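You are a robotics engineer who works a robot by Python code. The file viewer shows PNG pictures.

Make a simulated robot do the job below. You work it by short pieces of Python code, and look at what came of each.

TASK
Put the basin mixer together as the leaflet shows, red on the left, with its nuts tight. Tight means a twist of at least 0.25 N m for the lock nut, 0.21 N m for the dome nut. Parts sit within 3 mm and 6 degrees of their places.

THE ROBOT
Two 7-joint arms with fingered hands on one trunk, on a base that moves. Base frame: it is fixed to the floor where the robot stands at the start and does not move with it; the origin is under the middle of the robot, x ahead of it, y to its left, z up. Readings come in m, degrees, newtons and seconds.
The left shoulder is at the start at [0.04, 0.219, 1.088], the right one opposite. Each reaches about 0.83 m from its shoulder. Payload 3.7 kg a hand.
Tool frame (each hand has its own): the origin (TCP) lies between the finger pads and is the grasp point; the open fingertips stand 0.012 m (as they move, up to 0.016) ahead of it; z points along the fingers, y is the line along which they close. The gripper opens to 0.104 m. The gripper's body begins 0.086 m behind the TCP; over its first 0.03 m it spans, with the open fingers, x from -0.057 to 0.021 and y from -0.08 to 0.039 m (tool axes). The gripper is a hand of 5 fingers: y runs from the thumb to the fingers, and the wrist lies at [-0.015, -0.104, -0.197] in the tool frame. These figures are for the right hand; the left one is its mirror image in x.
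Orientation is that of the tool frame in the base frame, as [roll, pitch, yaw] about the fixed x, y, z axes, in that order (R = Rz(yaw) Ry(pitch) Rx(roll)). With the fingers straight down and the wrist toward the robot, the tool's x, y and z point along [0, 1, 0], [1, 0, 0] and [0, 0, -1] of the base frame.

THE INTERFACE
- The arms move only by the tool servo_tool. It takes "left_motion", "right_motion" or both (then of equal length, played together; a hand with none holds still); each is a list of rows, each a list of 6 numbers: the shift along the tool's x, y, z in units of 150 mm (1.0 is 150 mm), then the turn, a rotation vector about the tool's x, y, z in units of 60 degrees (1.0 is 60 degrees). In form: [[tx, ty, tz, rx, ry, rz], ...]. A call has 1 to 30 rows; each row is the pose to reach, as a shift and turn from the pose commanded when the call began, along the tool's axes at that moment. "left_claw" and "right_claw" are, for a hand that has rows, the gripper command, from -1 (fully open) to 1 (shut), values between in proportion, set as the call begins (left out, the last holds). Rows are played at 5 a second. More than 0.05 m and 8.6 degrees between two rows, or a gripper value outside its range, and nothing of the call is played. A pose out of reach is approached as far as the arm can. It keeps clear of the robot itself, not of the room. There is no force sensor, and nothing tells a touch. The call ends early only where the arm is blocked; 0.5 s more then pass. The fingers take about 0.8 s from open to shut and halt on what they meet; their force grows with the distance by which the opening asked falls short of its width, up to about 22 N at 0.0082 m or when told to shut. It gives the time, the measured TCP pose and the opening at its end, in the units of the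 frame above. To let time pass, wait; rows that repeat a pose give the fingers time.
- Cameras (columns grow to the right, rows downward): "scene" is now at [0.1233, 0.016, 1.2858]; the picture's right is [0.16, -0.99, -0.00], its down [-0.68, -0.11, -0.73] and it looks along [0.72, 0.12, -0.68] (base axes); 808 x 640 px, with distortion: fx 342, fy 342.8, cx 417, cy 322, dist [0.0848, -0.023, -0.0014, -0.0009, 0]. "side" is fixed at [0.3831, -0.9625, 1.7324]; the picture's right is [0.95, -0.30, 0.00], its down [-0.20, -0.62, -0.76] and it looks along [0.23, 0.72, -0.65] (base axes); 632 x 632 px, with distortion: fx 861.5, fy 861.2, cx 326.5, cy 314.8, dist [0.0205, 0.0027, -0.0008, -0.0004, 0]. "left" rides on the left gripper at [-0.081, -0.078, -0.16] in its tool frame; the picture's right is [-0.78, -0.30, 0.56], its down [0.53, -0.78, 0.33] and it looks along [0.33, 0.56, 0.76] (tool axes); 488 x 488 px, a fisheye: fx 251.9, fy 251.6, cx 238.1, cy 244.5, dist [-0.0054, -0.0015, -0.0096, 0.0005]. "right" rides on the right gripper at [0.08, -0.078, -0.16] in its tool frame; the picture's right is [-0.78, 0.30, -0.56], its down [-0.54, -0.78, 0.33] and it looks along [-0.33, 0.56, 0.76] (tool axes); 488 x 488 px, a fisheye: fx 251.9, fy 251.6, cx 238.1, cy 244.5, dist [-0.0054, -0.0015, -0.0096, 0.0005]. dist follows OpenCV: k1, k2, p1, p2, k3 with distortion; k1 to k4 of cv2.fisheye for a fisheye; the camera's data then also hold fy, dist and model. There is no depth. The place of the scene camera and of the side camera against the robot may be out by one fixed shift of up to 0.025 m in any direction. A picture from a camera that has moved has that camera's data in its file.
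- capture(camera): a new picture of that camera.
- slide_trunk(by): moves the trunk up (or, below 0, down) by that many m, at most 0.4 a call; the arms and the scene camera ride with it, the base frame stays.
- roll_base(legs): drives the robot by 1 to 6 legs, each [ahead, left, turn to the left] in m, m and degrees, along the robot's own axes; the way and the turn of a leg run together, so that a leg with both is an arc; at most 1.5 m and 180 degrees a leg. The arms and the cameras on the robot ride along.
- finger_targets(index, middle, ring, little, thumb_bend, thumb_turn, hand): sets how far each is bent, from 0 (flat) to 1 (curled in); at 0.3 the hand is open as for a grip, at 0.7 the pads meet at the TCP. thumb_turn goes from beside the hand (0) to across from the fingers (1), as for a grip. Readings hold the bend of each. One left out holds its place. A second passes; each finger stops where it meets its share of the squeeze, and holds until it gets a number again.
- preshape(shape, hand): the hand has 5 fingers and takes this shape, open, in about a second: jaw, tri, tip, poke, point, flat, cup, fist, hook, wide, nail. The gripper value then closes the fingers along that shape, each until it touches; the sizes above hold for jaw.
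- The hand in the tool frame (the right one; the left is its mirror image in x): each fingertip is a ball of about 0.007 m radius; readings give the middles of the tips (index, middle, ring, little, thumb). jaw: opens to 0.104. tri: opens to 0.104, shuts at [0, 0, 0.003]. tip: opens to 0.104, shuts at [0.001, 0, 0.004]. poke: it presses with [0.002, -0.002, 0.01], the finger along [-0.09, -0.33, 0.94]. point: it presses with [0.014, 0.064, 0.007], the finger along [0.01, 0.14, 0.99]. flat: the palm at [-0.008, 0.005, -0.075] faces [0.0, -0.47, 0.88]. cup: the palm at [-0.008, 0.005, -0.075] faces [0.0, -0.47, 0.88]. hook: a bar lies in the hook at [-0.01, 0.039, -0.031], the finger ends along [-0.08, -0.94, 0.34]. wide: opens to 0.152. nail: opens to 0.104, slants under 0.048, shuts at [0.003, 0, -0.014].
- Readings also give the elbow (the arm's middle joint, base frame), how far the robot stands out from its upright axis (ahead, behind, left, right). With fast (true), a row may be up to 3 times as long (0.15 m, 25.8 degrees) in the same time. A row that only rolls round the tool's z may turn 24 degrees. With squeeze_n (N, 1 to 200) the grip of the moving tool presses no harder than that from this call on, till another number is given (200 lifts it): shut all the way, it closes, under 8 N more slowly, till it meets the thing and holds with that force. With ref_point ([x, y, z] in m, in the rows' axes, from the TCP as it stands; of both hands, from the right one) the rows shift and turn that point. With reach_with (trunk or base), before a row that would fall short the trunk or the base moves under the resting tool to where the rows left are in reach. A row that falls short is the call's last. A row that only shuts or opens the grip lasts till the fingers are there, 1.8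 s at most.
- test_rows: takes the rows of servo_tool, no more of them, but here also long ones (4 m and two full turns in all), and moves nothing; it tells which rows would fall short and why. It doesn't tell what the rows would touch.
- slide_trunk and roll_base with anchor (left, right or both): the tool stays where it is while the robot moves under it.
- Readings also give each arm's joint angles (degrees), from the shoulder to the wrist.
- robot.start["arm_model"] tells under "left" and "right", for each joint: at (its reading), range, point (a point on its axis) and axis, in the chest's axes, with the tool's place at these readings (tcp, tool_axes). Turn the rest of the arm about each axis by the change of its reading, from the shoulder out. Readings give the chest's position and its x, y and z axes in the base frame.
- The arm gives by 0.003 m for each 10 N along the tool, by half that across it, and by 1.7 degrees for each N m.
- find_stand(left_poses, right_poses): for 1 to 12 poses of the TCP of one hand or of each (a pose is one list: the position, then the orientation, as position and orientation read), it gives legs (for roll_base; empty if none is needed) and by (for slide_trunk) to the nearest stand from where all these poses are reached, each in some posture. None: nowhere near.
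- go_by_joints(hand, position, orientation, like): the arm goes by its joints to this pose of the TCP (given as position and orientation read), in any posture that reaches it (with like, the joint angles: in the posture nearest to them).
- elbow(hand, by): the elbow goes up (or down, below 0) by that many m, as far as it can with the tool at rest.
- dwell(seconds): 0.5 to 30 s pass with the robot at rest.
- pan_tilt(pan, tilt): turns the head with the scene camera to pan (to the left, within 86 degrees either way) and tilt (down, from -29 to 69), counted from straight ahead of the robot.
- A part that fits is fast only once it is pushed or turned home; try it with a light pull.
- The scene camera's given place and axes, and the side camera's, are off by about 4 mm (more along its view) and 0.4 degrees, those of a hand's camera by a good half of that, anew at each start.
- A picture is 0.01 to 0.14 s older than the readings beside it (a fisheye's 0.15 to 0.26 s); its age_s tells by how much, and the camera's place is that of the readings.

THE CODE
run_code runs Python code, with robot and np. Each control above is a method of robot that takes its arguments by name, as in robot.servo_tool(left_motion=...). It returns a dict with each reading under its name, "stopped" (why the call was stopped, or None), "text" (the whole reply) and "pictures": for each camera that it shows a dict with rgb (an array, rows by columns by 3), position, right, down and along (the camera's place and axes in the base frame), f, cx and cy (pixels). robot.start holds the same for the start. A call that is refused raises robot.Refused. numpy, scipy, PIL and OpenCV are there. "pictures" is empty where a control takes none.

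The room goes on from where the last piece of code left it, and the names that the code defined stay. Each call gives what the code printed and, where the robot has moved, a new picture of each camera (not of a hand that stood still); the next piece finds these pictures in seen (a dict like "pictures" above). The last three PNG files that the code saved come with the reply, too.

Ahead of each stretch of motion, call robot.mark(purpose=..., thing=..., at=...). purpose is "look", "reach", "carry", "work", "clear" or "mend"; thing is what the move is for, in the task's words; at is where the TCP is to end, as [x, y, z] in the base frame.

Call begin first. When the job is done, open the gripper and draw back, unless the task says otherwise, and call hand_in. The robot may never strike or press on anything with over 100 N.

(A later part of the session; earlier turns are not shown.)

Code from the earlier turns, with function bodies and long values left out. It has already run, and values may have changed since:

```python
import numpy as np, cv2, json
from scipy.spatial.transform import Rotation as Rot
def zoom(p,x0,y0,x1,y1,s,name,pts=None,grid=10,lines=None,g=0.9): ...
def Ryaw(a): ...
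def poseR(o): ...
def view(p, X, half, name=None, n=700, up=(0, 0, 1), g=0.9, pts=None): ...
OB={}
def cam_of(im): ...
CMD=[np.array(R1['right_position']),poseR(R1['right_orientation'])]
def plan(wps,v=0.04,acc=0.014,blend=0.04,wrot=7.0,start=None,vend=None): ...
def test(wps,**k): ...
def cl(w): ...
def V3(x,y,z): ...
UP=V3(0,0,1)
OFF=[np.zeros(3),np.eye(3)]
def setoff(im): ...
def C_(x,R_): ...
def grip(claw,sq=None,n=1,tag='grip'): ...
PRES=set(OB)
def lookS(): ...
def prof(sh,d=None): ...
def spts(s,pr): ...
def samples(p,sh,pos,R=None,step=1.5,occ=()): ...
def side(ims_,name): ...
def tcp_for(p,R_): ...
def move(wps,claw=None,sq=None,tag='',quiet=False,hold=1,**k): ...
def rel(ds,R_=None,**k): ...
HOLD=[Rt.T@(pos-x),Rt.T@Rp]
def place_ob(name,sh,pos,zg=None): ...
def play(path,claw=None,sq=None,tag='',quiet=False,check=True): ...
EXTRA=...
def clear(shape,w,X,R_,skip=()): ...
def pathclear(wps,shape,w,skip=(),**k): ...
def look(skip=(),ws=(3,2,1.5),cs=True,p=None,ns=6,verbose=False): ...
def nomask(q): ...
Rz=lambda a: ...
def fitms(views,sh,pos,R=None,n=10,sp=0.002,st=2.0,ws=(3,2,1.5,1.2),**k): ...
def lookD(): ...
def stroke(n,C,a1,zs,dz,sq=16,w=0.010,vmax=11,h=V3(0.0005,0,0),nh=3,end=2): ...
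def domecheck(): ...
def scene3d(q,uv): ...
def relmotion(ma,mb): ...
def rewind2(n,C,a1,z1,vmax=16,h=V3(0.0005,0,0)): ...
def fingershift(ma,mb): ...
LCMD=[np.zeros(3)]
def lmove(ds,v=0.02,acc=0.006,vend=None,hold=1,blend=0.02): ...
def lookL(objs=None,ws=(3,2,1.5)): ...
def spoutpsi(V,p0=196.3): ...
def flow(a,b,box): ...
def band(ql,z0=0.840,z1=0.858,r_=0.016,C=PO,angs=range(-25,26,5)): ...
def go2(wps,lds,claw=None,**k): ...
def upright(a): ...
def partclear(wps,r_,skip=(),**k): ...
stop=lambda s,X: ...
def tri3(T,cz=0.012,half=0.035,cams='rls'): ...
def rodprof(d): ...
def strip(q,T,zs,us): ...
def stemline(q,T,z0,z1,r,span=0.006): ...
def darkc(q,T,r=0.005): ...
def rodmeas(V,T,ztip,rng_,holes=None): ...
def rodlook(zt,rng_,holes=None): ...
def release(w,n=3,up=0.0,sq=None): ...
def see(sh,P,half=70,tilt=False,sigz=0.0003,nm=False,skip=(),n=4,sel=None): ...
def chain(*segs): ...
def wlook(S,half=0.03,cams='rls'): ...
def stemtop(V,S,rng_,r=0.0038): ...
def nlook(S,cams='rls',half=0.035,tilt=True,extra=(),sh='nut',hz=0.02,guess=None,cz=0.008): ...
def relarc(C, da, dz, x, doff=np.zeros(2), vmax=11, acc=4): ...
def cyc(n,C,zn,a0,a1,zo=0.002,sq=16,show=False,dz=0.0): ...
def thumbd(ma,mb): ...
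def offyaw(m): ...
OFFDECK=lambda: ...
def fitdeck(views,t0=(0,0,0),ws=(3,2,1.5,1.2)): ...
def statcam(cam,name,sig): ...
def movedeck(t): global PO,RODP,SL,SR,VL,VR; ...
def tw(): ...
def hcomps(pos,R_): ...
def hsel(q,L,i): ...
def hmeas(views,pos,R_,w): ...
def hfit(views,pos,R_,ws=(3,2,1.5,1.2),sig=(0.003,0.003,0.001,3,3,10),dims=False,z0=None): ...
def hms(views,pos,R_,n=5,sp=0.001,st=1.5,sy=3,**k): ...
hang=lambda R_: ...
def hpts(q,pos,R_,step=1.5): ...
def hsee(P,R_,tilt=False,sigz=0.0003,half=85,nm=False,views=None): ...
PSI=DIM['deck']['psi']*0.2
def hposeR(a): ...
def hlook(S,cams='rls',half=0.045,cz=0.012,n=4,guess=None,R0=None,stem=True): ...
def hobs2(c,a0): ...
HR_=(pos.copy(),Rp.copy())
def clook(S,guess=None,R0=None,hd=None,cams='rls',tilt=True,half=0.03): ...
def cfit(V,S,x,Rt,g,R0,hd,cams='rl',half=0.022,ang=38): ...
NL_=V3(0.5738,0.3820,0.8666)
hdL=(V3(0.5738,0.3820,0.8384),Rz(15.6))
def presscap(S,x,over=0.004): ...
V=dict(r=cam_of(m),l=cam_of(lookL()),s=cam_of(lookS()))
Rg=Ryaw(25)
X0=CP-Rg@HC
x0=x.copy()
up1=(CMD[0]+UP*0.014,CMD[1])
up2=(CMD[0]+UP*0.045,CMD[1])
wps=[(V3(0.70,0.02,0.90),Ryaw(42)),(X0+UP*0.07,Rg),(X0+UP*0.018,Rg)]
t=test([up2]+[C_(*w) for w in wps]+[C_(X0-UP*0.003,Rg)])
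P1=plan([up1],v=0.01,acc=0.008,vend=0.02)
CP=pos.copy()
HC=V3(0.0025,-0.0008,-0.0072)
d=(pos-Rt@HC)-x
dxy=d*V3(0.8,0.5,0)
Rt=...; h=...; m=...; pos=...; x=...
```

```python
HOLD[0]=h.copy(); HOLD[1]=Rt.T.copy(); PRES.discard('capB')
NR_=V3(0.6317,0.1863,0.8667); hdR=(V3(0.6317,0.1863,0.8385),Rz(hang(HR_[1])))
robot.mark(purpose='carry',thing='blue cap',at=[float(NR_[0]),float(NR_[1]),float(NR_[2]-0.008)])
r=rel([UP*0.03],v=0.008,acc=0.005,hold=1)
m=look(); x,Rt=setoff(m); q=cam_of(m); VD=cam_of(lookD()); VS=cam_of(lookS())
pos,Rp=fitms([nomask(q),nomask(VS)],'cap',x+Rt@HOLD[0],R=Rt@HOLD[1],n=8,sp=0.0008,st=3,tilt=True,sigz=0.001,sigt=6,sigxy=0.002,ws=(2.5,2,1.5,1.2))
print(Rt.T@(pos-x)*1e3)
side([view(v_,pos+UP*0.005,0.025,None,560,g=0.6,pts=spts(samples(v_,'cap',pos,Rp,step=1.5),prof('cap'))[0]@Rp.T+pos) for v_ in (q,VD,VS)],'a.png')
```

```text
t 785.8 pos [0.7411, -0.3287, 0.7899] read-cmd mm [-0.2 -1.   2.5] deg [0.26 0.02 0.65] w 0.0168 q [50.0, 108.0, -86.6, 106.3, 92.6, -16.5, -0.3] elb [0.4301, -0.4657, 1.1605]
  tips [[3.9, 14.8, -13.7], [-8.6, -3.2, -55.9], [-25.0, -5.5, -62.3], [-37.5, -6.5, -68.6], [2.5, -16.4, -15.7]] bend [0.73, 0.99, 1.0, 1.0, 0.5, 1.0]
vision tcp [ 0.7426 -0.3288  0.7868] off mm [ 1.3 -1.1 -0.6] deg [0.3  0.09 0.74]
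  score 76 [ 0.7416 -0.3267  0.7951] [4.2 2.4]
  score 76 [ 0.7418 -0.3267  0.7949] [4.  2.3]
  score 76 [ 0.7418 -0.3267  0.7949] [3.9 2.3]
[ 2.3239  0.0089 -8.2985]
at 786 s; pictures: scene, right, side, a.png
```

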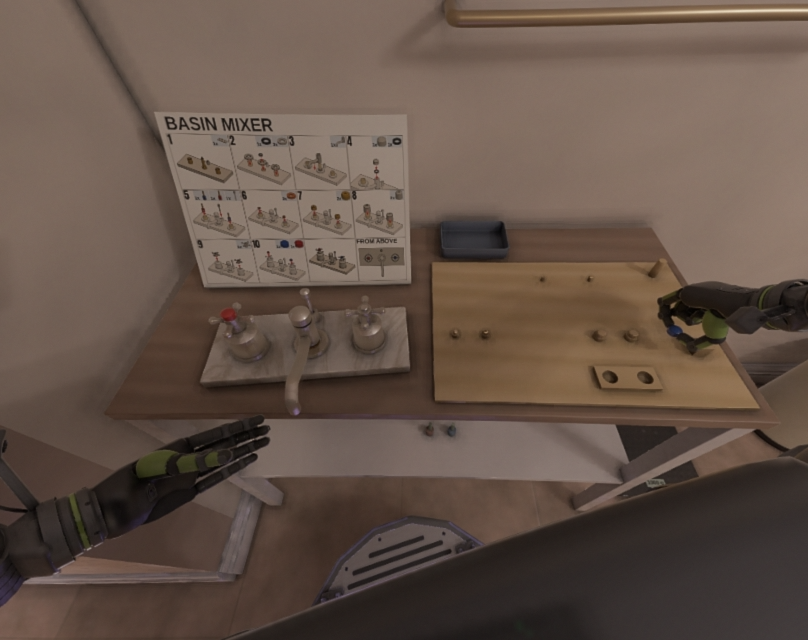

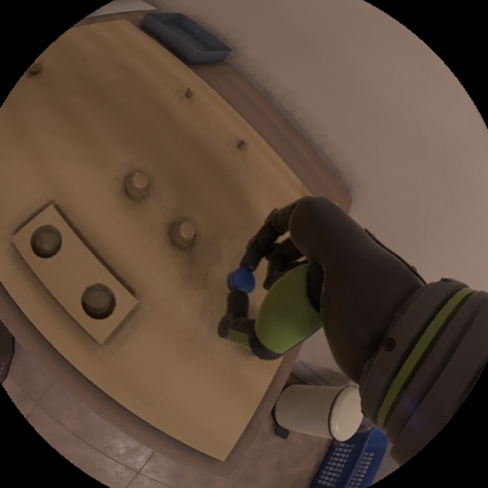

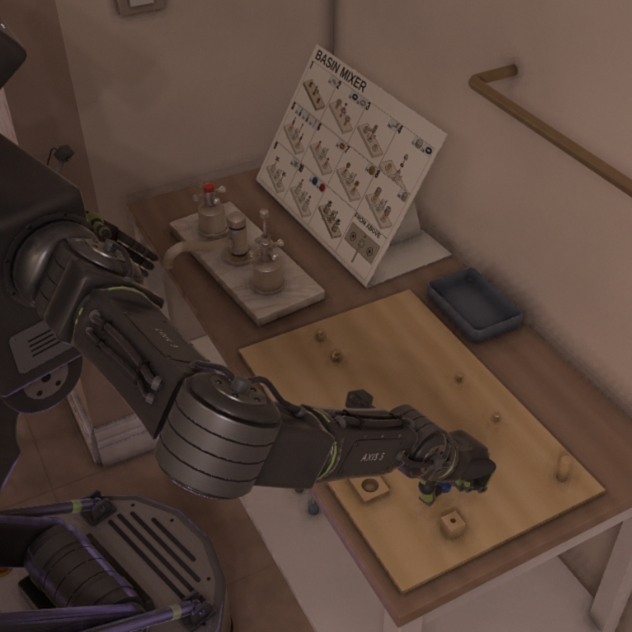

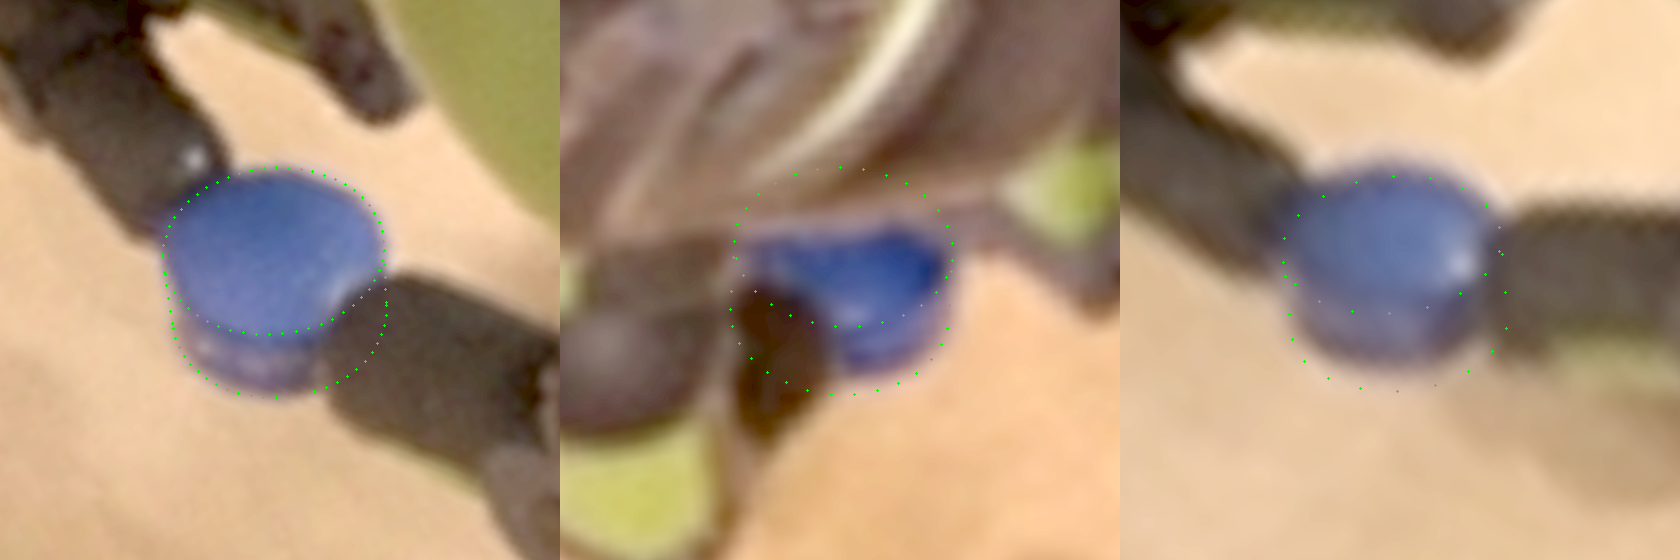

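```python
HOLD[0]=Rt.T@(pos-x); HOLD[1]=Rt.T@Rot.from_rotvec(Rot.from_matrix(Rp).as_rotvec()*0.7).as_matrix()
c1=(CMD[0]+UP*0.05,CMD[1])
OFF[0]=V3(-0.0035,-0.0003,0.0018); OFF[1]=Rot.from_rotvec(np.radians([0.08,-0.05,0.38])).as_matrix()
Rh=upright(62); Xh=tcp_for(NR_+UP*0.008,Rh); print(Xh,Rh[:,2])
wps=[(V3(0.652,0.09,0.895),Rh),(Xh+UP*0.022,Rh),(Xh,Rh)]
pathclear([(c1[0]+OFF[0],c1[1])]+wps,'nail',0.017,skip=('mat',)); partclear([(c1[0]+OFF[0],c1[1])]+wps,0.01,skip=('mat',))
r=move([c1]+[C_(*w) for w in wps],v=0.035,acc=0.01,hold=2)
m=look(); x,Rt=setoff(m); V=dict(r=cam_of(m),l=cam_of(lookL()),s=cam_of(lookS()))
print('by hand',(x+Rt@HOLD[0]-NR_)*1e3)
ph,Rh_=hms([nomask(V[k]) for k in 'rls'],hdR[0],hdR[1],n=4,sp=0.0005,st=0.5,sy=1,sig=(0.002,0.002,0.001,1,1,4),ws=(2,1.5,1.2))
pos,Rp=cfit(V,NR_,x,Rt,x+Rt@HOLD[0],Rt@HOLD[1],hdR,cams='rls')
side([view(V[k],NR_+UP*0.006,0.022,None,620,g=0.6) for k in 'rls'],'b.png')
```

```text
[0.6339 0.1856 0.8664] [ 0.0195  0.0519 -0.9985]
path clearance (3.2, 'hR') at [0.6374 0.1859 0.8646] 73 74
part clearance (4.6, 'hR')
t 791.3 pos [0.634, 0.1854, 0.8684] read-cmd mm [-3.4 -0.5  3.8] deg [0.12 0.14 0.37] w 0.0168 q [65.4, 36.8, -71.6, 117.8, 47.5, -71.1, 43.3] elb [0.6415, -0.2107, 1.0066]
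  tips [[3.9, 14.8, -13.7], [-8.6, -3.2, -55.9], [-25.0, -5.5, -62.3], [-37.5, -6.5, -68.6], [2.5, -16.4, -15.7]] bend [0.73, 0.99, 1.0, 1.0, 0.5, 1.0]
vision tcp [0.634  0.1848 0.8664] off mm [-3.4 -1.2  1.8] deg [ 0.05 -0.01  0.58]
by hand [ 0.1312 -0.885   8.0283]
  score 265 [0.632  0.1858 0.8382] tilt [-0.1  0. ] arms at 16.6
  score 265 [0.632  0.1858 0.8382] tilt [-0. -0.] arms at 16.6
  score 262 [0.6319 0.1858 0.8382] tilt [-0.  -0.1] arms at 16.6
  score 65 [0.6313 0.1854 0.8749] [-3.  -1.8]
  score 64 [0.6313 0.1855 0.8749] [-2.9 -2.4]
  score 64 [0.6312 0.1853 0.875 ] [-2.7 -1.3]
base-S [-0.44 -0.94  8.23] in tool [ 2.8 -0.3 -8.5]
at 791 s; pictures: scene, right, side, a.png, b.png
```

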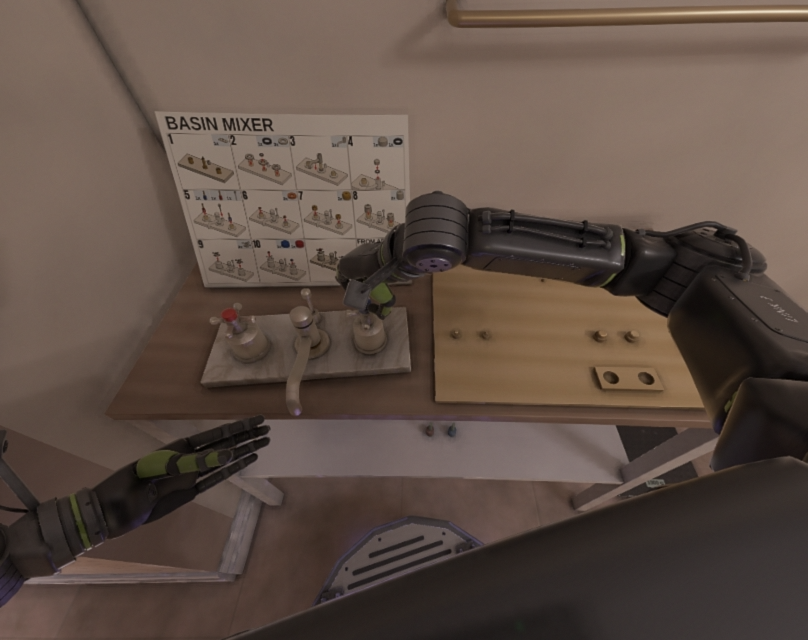

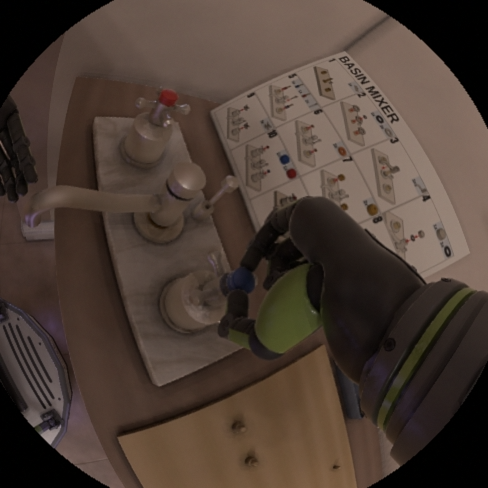

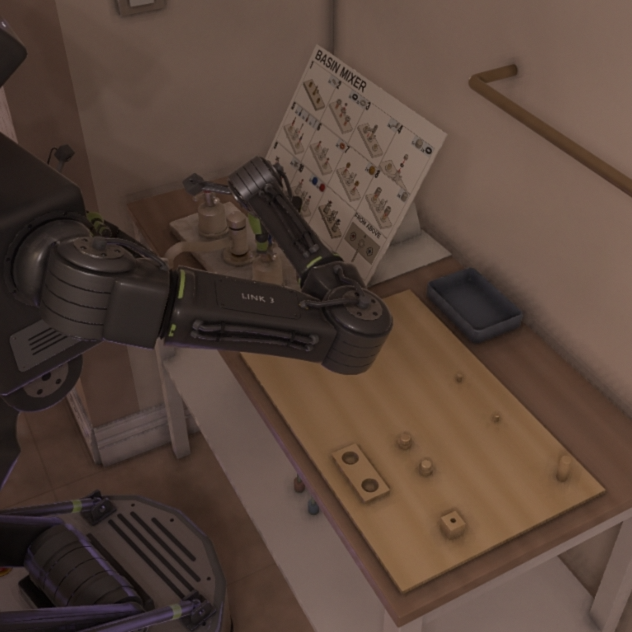

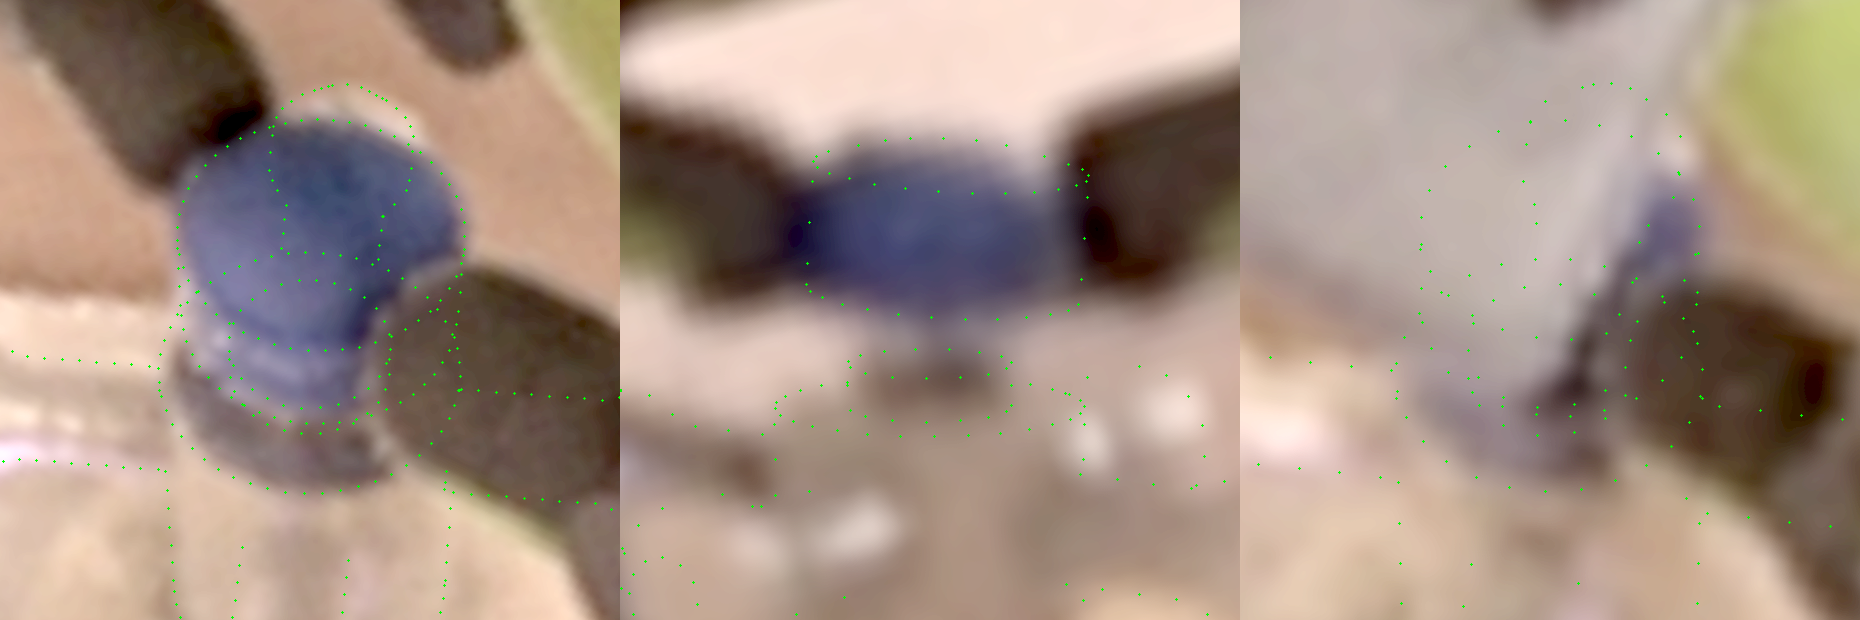

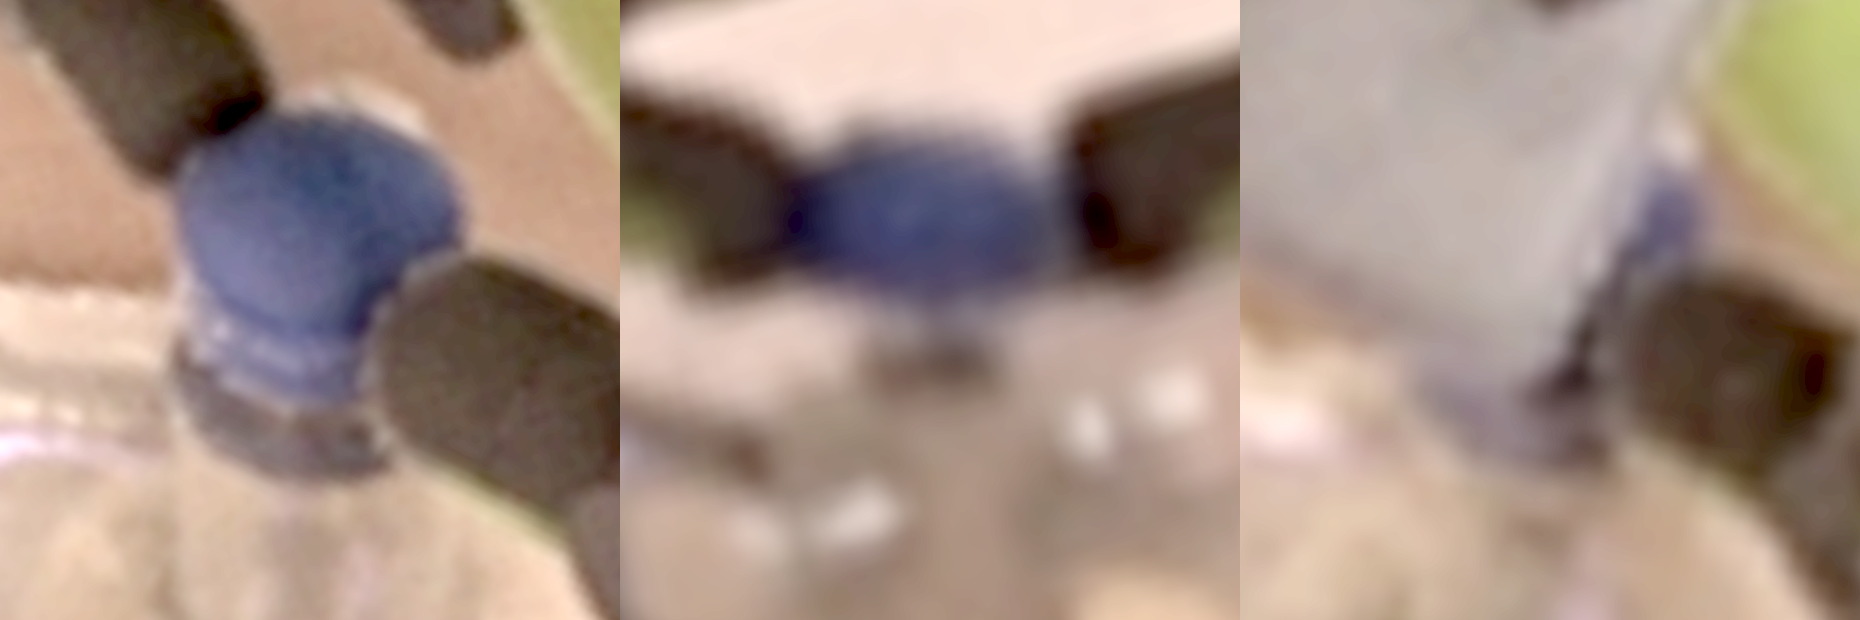

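```python
NR_=V3(0.6319,0.1860,0.8665); hdR=(V3(0.6319,0.1860,0.8383),Rz(16.6))
HOLD[0]=0.5*(HOLD[0]+Rt.T@(pos-x))
r=rel([V3(0.0003,0.0001,-0.003),V3(0.0003,0.0001,-0.009)],v=0.003,acc=0.002,blend=0.001,hold=2)
m=look(); x,Rt=setoff(m); V=dict(r=cam_of(m),l=cam_of(lookL()),s=cam_of(lookS()))
print('by hand',(x+Rt@HOLD[0]-NR_)*1e3)
pos,Rp=cfit(V,NR_,x,Rt,x+Rt@HOLD[0],Rt@HOLD[1],hdR)
side([view(V[k],NR_+UP*0.006,0.022,None,620,g=0.6) for k in 'rls'],'b.png')
```

```text
t 792.8 pos [0.6339, 0.1863, 0.861] read-cmd mm [-3.8  0.3  5.4] deg [0.12 0.14 0.37] w 0.0169 q [64.5, 36.7, -72.0, 117.2, 46.4, -70.2, 43.2] elb [0.6401, -0.2072, 1.0055]
  tips [[3.9, 14.8, -13.7], [-8.6, -3.2, -55.9], [-25.0, -5.5, -62.3], [-37.5, -6.5, -68.6], [2.8, -14.4, -15.7]] bend [0.73, 0.99, 1.0, 1.0, 0.5, 1.0]
vision tcp [0.6339 0.1851 0.8586] off mm [-3.8 -1.   3. ] deg [ 0.12 -0.06  0.55]
by hand [-0.4991 -0.3138  0.4814]
  score 44 [0.6311 0.1857 0.8677] [-2.5 -1.3]
  score 44 [0.6312 0.1859 0.8676] [-2.6 -2.2]
  score 44 [0.6311 0.1857 0.8677] [-1.6 -0.2]
base-S [-0.78 -0.26  1.2 ] in tool [ 2.8 -0.2 -9.1]
at 793 s; pictures: scene, right, side, a.png, b.png
```

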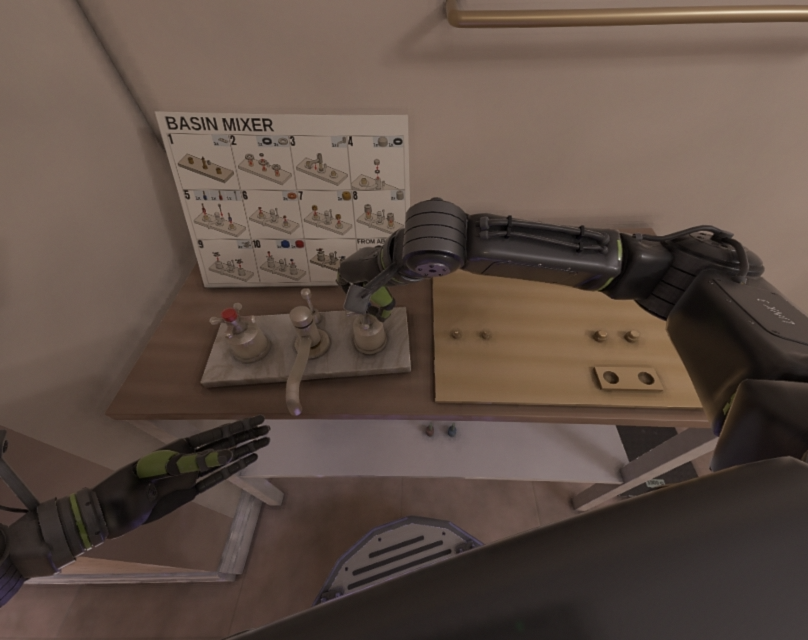

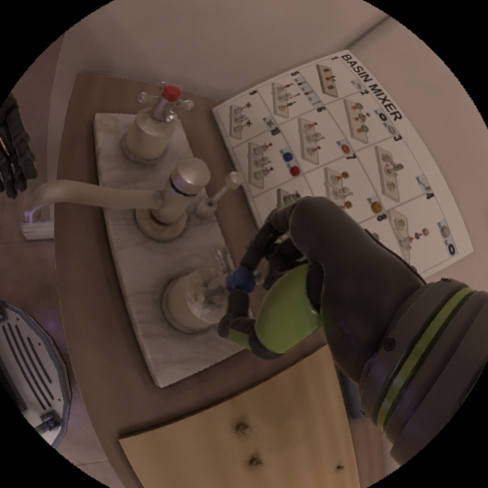

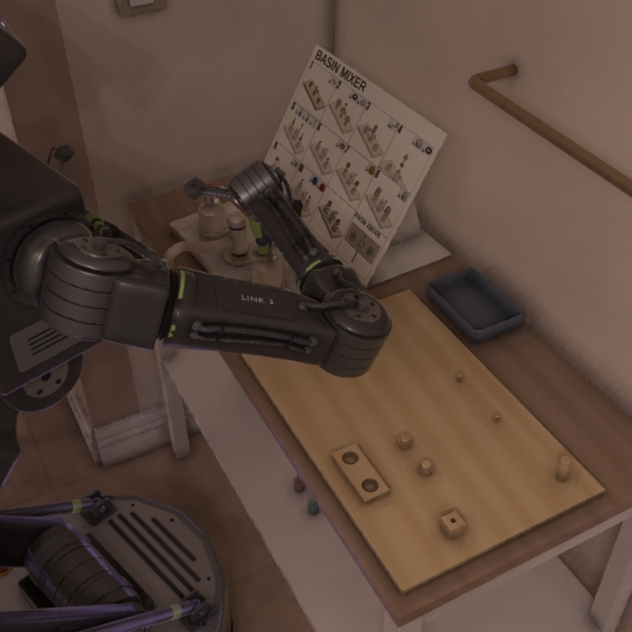

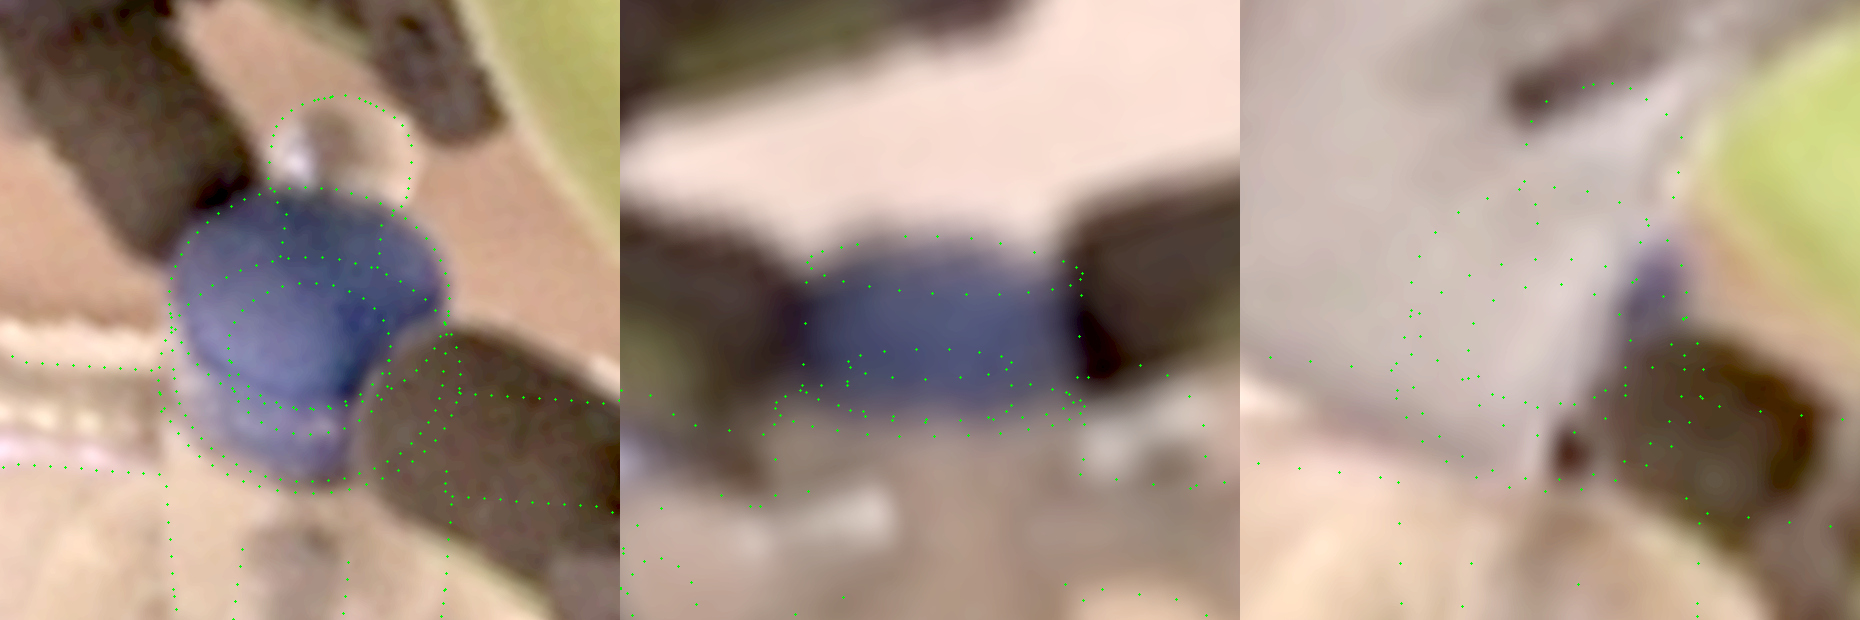

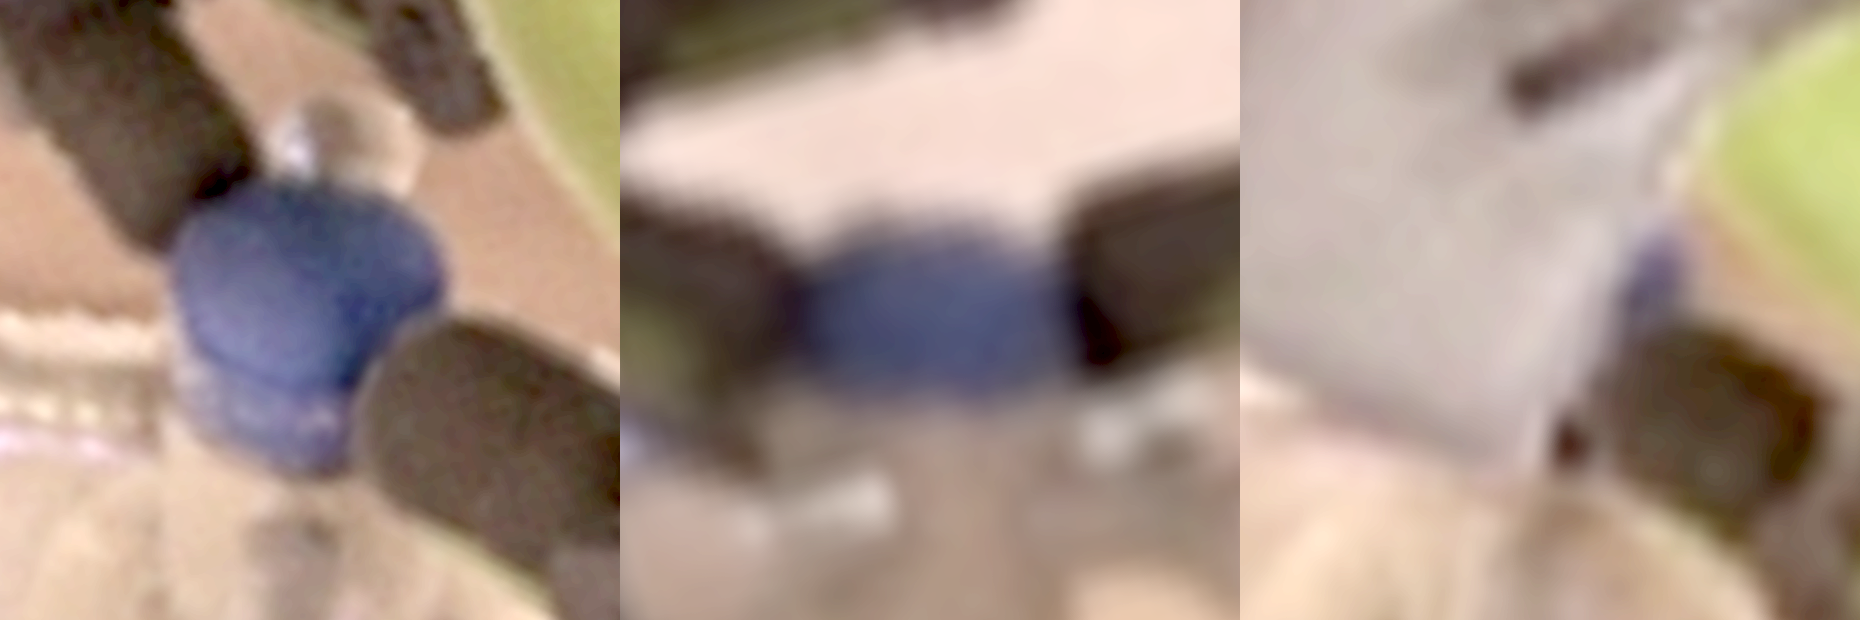

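```python
robot.mark(purpose='work',thing='blue cap',at=[float(x[0]),float(x[1]),0.8708])
r=presscap(NR_+UP*0.0003,x)
m=look(); x,Rt=setoff(m); V=dict(r=cam_of(m),l=cam_of(lookL()),s=cam_of(lookS()))
ph,Rh_=hms([nomask(V[k]) for k in 'rls'],hdR[0],hdR[1],n=4,sp=0.0005,st=0.5,sy=1,sig=(0.002,0.002,0.001,1,1,4),ws=(2,1.5,1.2))
pos,Rp=cfit(V,NR_,x,Rt,NR_+UP*0.0003,np.eye(3),hdR,ang=5)
side([view(V[k],NR_+UP*0.0,0.04,None,620,g=0.6) for k in 'rls'],'b.png')
```

```text
t 798.6 pos [0.6338, 0.1854, 0.8727] read-cmd mm [-3.9 -0.6  7.9] deg [ 0.2  -0.13  0.37] w 0.0 q [65.9, 36.9, -71.9, 117.6, 47.7, -70.6, 43.4] elb [0.6402, -0.2102, 1.0142]
  tips [[4.1, 2.8, -15.2], [-8.4, -3.8, -58.5], [-25.5, -5.6, -64.3], [-36.2, -6.8, -69.1], [2.2, -7.6, -14.7]] bend [0.77, 1.0, 1.0, 1.0, 0.5, 1.0]
vision tcp [0.6345 0.1849 0.8711] off mm [-3.2 -1.1  6.3] deg [ 0.23 -0.04  0.54]
  score 247 [0.6321 0.1862 0.8387] tilt [-0.9 -0.1] arms at 16.7
  score 247 [0.6321 0.1862 0.8387] tilt [-1.1 -0.3] arms at 16.7
  score 245 [0.632  0.1861 0.8386] tilt [-0.6 -0. ] arms at 16.6
  score 58 [0.6311 0.1854 0.8671] [-1.7 -1. ]
  score 58 [0.631  0.1854 0.8671] [-1.5 -0.5]
  score 57 [0.631  0.1854 0.8672] [-1.8 -0.6]
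base-S [-0.78 -0.59  0.65] in tool [ 3.2 -1.4  3.9]
at 799 s; pictures: scene, right, side, a.png, b.png
```

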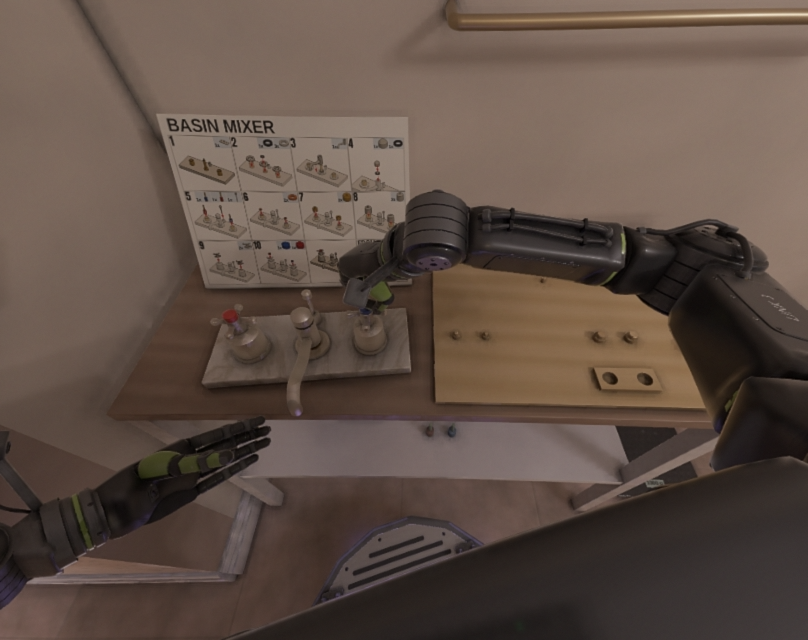

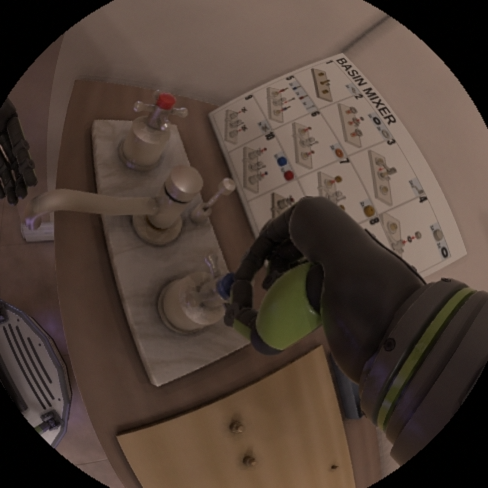

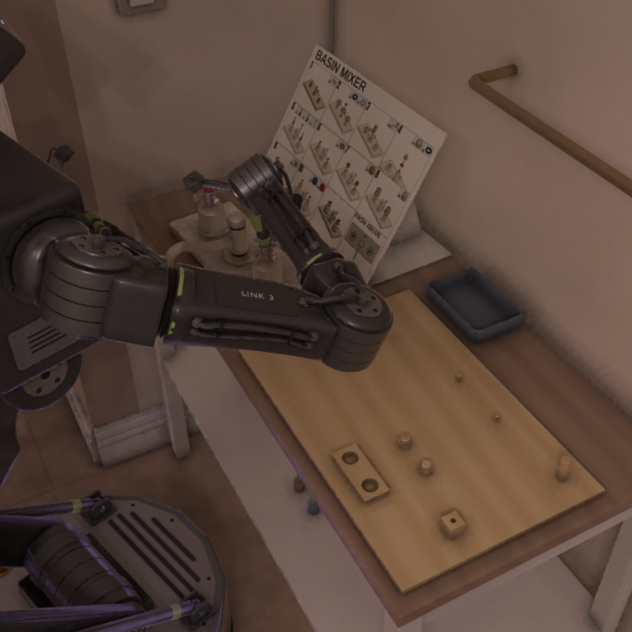

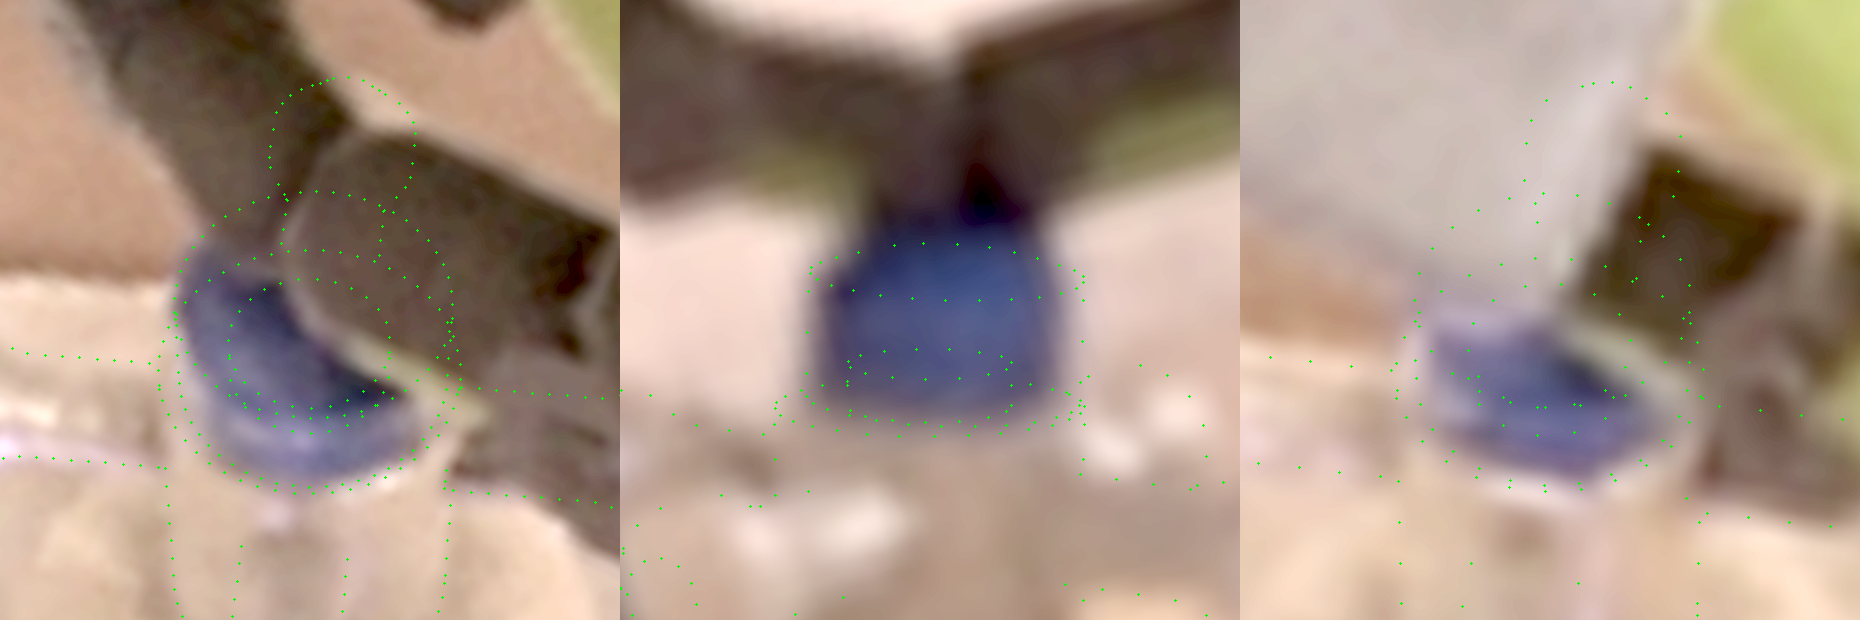

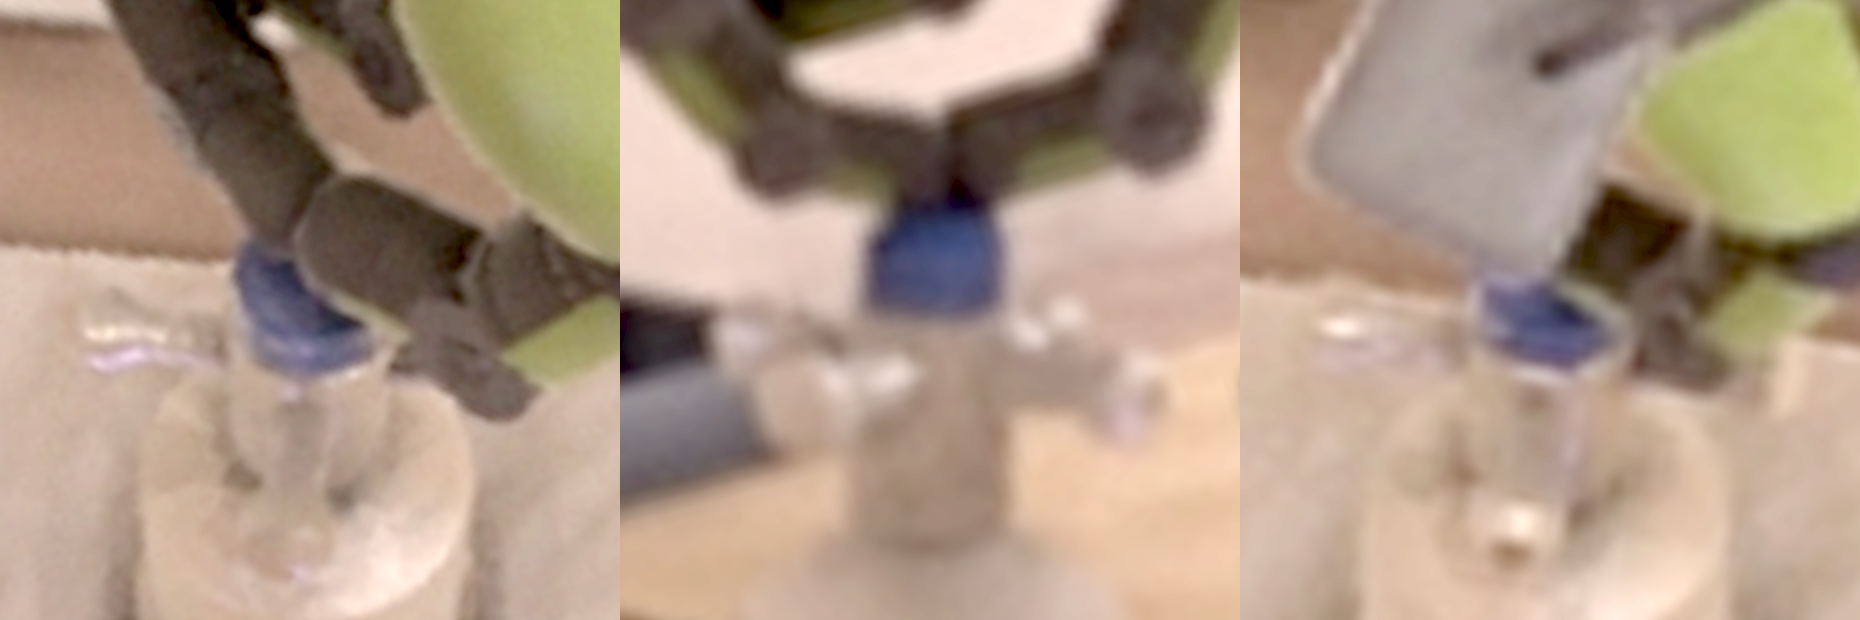

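```python
print(r['left_position'],r['left_orientation'],LCMD[0],r['left_grip_width'])
RLc=poseR(r['left_orientation']); tl=np.array(r['left_fingertips'])@RLc.T+np.array(r['left_position']); print(tl)
print(spoutpsi(V), PSI+180)
```

```text
[0.4103, 0.2836, 0.8435] [-84.0, 38.6, -147.3] [ 0.0104 -0.0208  0.031 ] 0.1016
[[0.4496 0.298  0.8017]
 [0.4392 0.2902 0.7906]
 [0.4272 0.2863 0.7795]
 [0.4057 0.2965 0.7716]
 [0.3773 0.2674 0.8898]]
tube psi 196.73 {'z0': 24.2, 'z1': 31.5, 'z2': 51.0, 's3': 137.4, 'r': 8.5} n 218 mad 0.32
196.73005830303785 196.3755930519818
at 799 s; pictures: none, as the robot has not moved
```

```python
print({k:r[k] for k in r if k.startswith('left') or 'chest' in k or 'stands' in k or 'base' in k})
print(np.degrees(np.arctan2(*( (prof('mat')[0][1]-prof('mat')[0][0])[[1,0]]))))
zoom(V['s'],0,250,420,640,2.4,'a.png',grid=0,g=0.7)
```

```text
{'left_position': [0.4103, 0.2836, 0.8435], 'left_orientation': [-84.0, 38.6, -147.3], 'left_grip_width': 0.1016, 'left_shape': 'jaw', 'left_bend': [0.31, 0.3, 0.3, 0.3, 0.3, 0.97], 'left_fingertips': [[-0.0059, 0.0588, 0.003], [0.0112, 0.0595, 0.0039], [0.0277, 0.0602, 0.0006], [0.0424, 0.0564, -0.0193], [-0.0003, -0.0591, 0.002]], 'left_joint angles': [-24.6, 75.0, -18.0, 127.0, 134.1, -17.7, 45.3], 'left_elbow': [-0.0107, 0.4857, 1.023], 'stands out': [0.509, 0.374, 0.6, 0.463], 'chest position': [0.2091, 0.0118, 1.1139], 'chest axes': [[0.8898, 0.4563, -0.0001], [-0.4563, 0.8898, -0.001], [-0.0004, 0.001, 1.0]]}
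100.97976393406628
at 799 s; pictures: a.png
```

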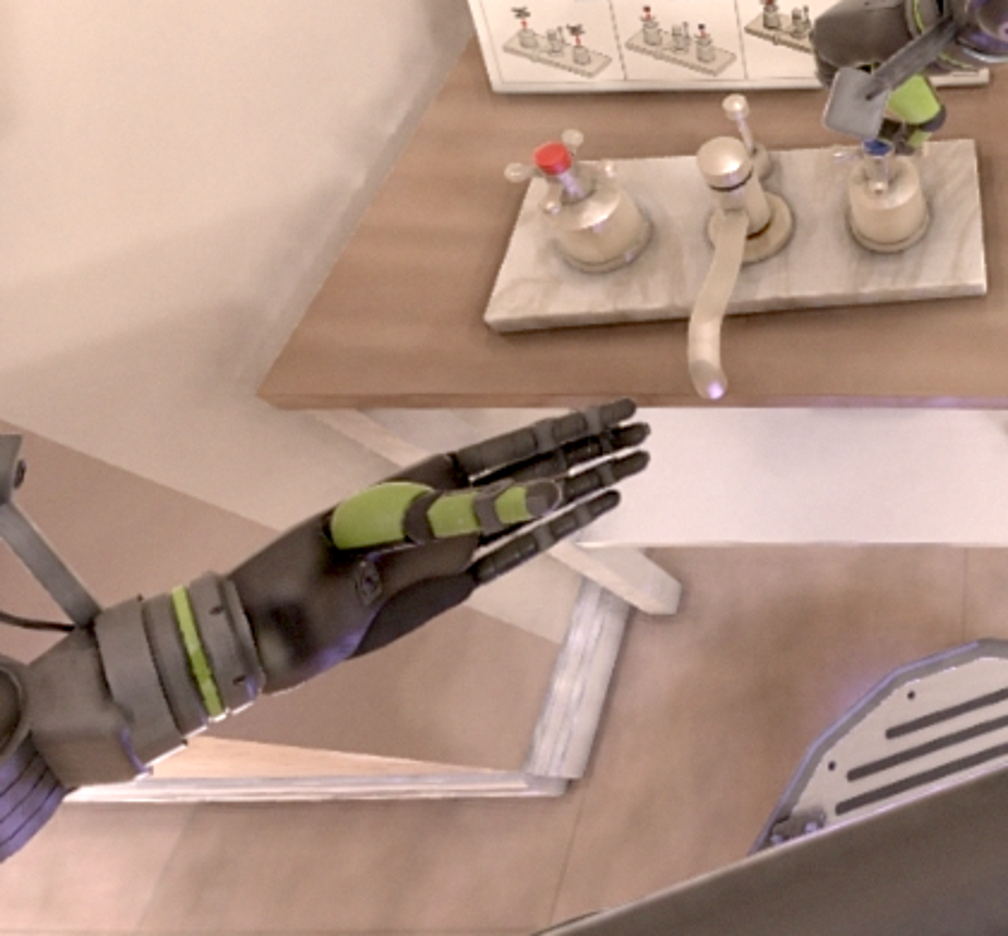

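```python
Xe=V3(0.60,0.0,0.97)
robot.mark(purpose='clear',thing='basin mixer',at=[float(v) for v in Xe])
play(plan([(CMD[0]+UP*0.025,CMD[1])],v=0.015,acc=0.008,vend=0.025),quiet=True)
r=go2([(V3(0.633,0.17,0.94),Ryaw(62)),(Xe,Ryaw(62))],[LCMD[0]+V3(-0.05,0.005,0.02)],claw=-1.0,v=0.03,acc=0.012)
print(r['left_position'],r['left_elbow'],r['stopped'])
m=look(); V=dict(r=cam_of(m),l=cam_of(lookL()),s=cam_of(lookS()),d=cam_of(lookD()))
print('spout',spoutpsi(V)-180-PSI)
for nm,hd,S_ in (('left',hdL,NL_),('right',hdR,NR_)):
    ph,Rh_=hms([nomask(V[k]) for k in 'rlsd'],hd[0],hd[1],n=4,sp=0.0005,st=0.5,sy=1,sig=(0.002,0.002,0.001,1.5,1.5,4),ws=(2,1.5,1.2))
    print(nm,'handle',ph,'arms-deck %.1f'%((hang(Rh_)-PSI+45)%90-45))
    pc,Rc=fitms([nomask(V[k]) for k in 'rlsd'],'cap',S_+UP*0.0003,n=4,sp=0.0006,st=1.5,tilt=True,sigz=0.001,sigt=3,sigxy=0.002,ws=(2,1.5,1.2))
    print(nm,'cap - hub top',((pc-ph-UP*0.0282)*1e3).round(1))
Cm=V3(0.59,0.28,0.83)
side([view(V[k],Cm,0.17,None,900,g=0.7) for k in 'sd'],'a.png')
side([view(V[k],Cm,0.17,None,900,g=0.7) for k in 'lr'],'b.png')
```

```text
t 802.8 pos [0.6018, -0.0, 0.9674] read-cmd mm [-1.4 -1.1  3.7] deg [ 0.13 -0.22  0.34] w 0.1036 q [71.3, 72.5, -55.4, 142.3, 79.0, -74.0, 34.9] elb [0.5769, -0.3797, 1.0887]
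  tips [[0.0, 58.2, 2.8], [-9.0, -3.6, -46.9], [-24.2, -7.8, -56.1], [-36.8, -7.9, -62.0], [0.7, -60.0, 1.2]] bend [0.31, 0.93, 0.95, 0.96, 0.3, 0.97]
[0.3612, 0.2867, 0.8621] [-0.0679, 0.4521, 1.0428] None
tube psi 196.57 {'z0': 24.2, 'z1': 31.5, 'z2': 51.0, 's3': 137.4, 'r': 8.5} n 220 mad 0.31
spout 0.19231412058355346
  score 285 [0.5739 0.3822 0.8384] tilt [ 0.4 -0.2] arms at 15.4
  score 283 [0.5739 0.3822 0.8384] tilt [ 0.2 -0.1] arms at 15.3
  score 283 [0.574  0.3822 0.8384] tilt [ 0.1 -0.1] arms at 15.3
left handle [0.5739 0.3822 0.8384] arms-deck -1.0
  score 102 [0.5737 0.3821 0.8669] [0.5 0.9]
  score 102 [0.5739 0.3821 0.8669] [-0.2  0.7]
  score 101 [0.5736 0.382  0.8668] [1.  1.2]
left cap - hub top [-0.2 -0.2  0.3]
  score 249 [0.6318 0.1862 0.8388] tilt [-0.5  0.4] arms at 16.3
  score 248 [0.6318 0.1862 0.8388] tilt [-0.5  0.4] arms at 16.3
  score 247 [0.6318 0.1862 0.8388] tilt [-0.4  0.3] arms at 16.3
right handle [0.6318 0.1862 0.8388] arms-deck -0.1
  score 94 [0.6311 0.1857 0.8673] [1.9 1.3]
  score 92 [0.6312 0.1859 0.8672] [ 1.5 -0.3]
  score 92 [0.6314 0.1859 0.8673] [ 0.2 -0.2]
right cap - hub top [-0.7 -0.5  0.4]
at 803 s; pictures: scene, right, left, side, a.png, b.png
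```

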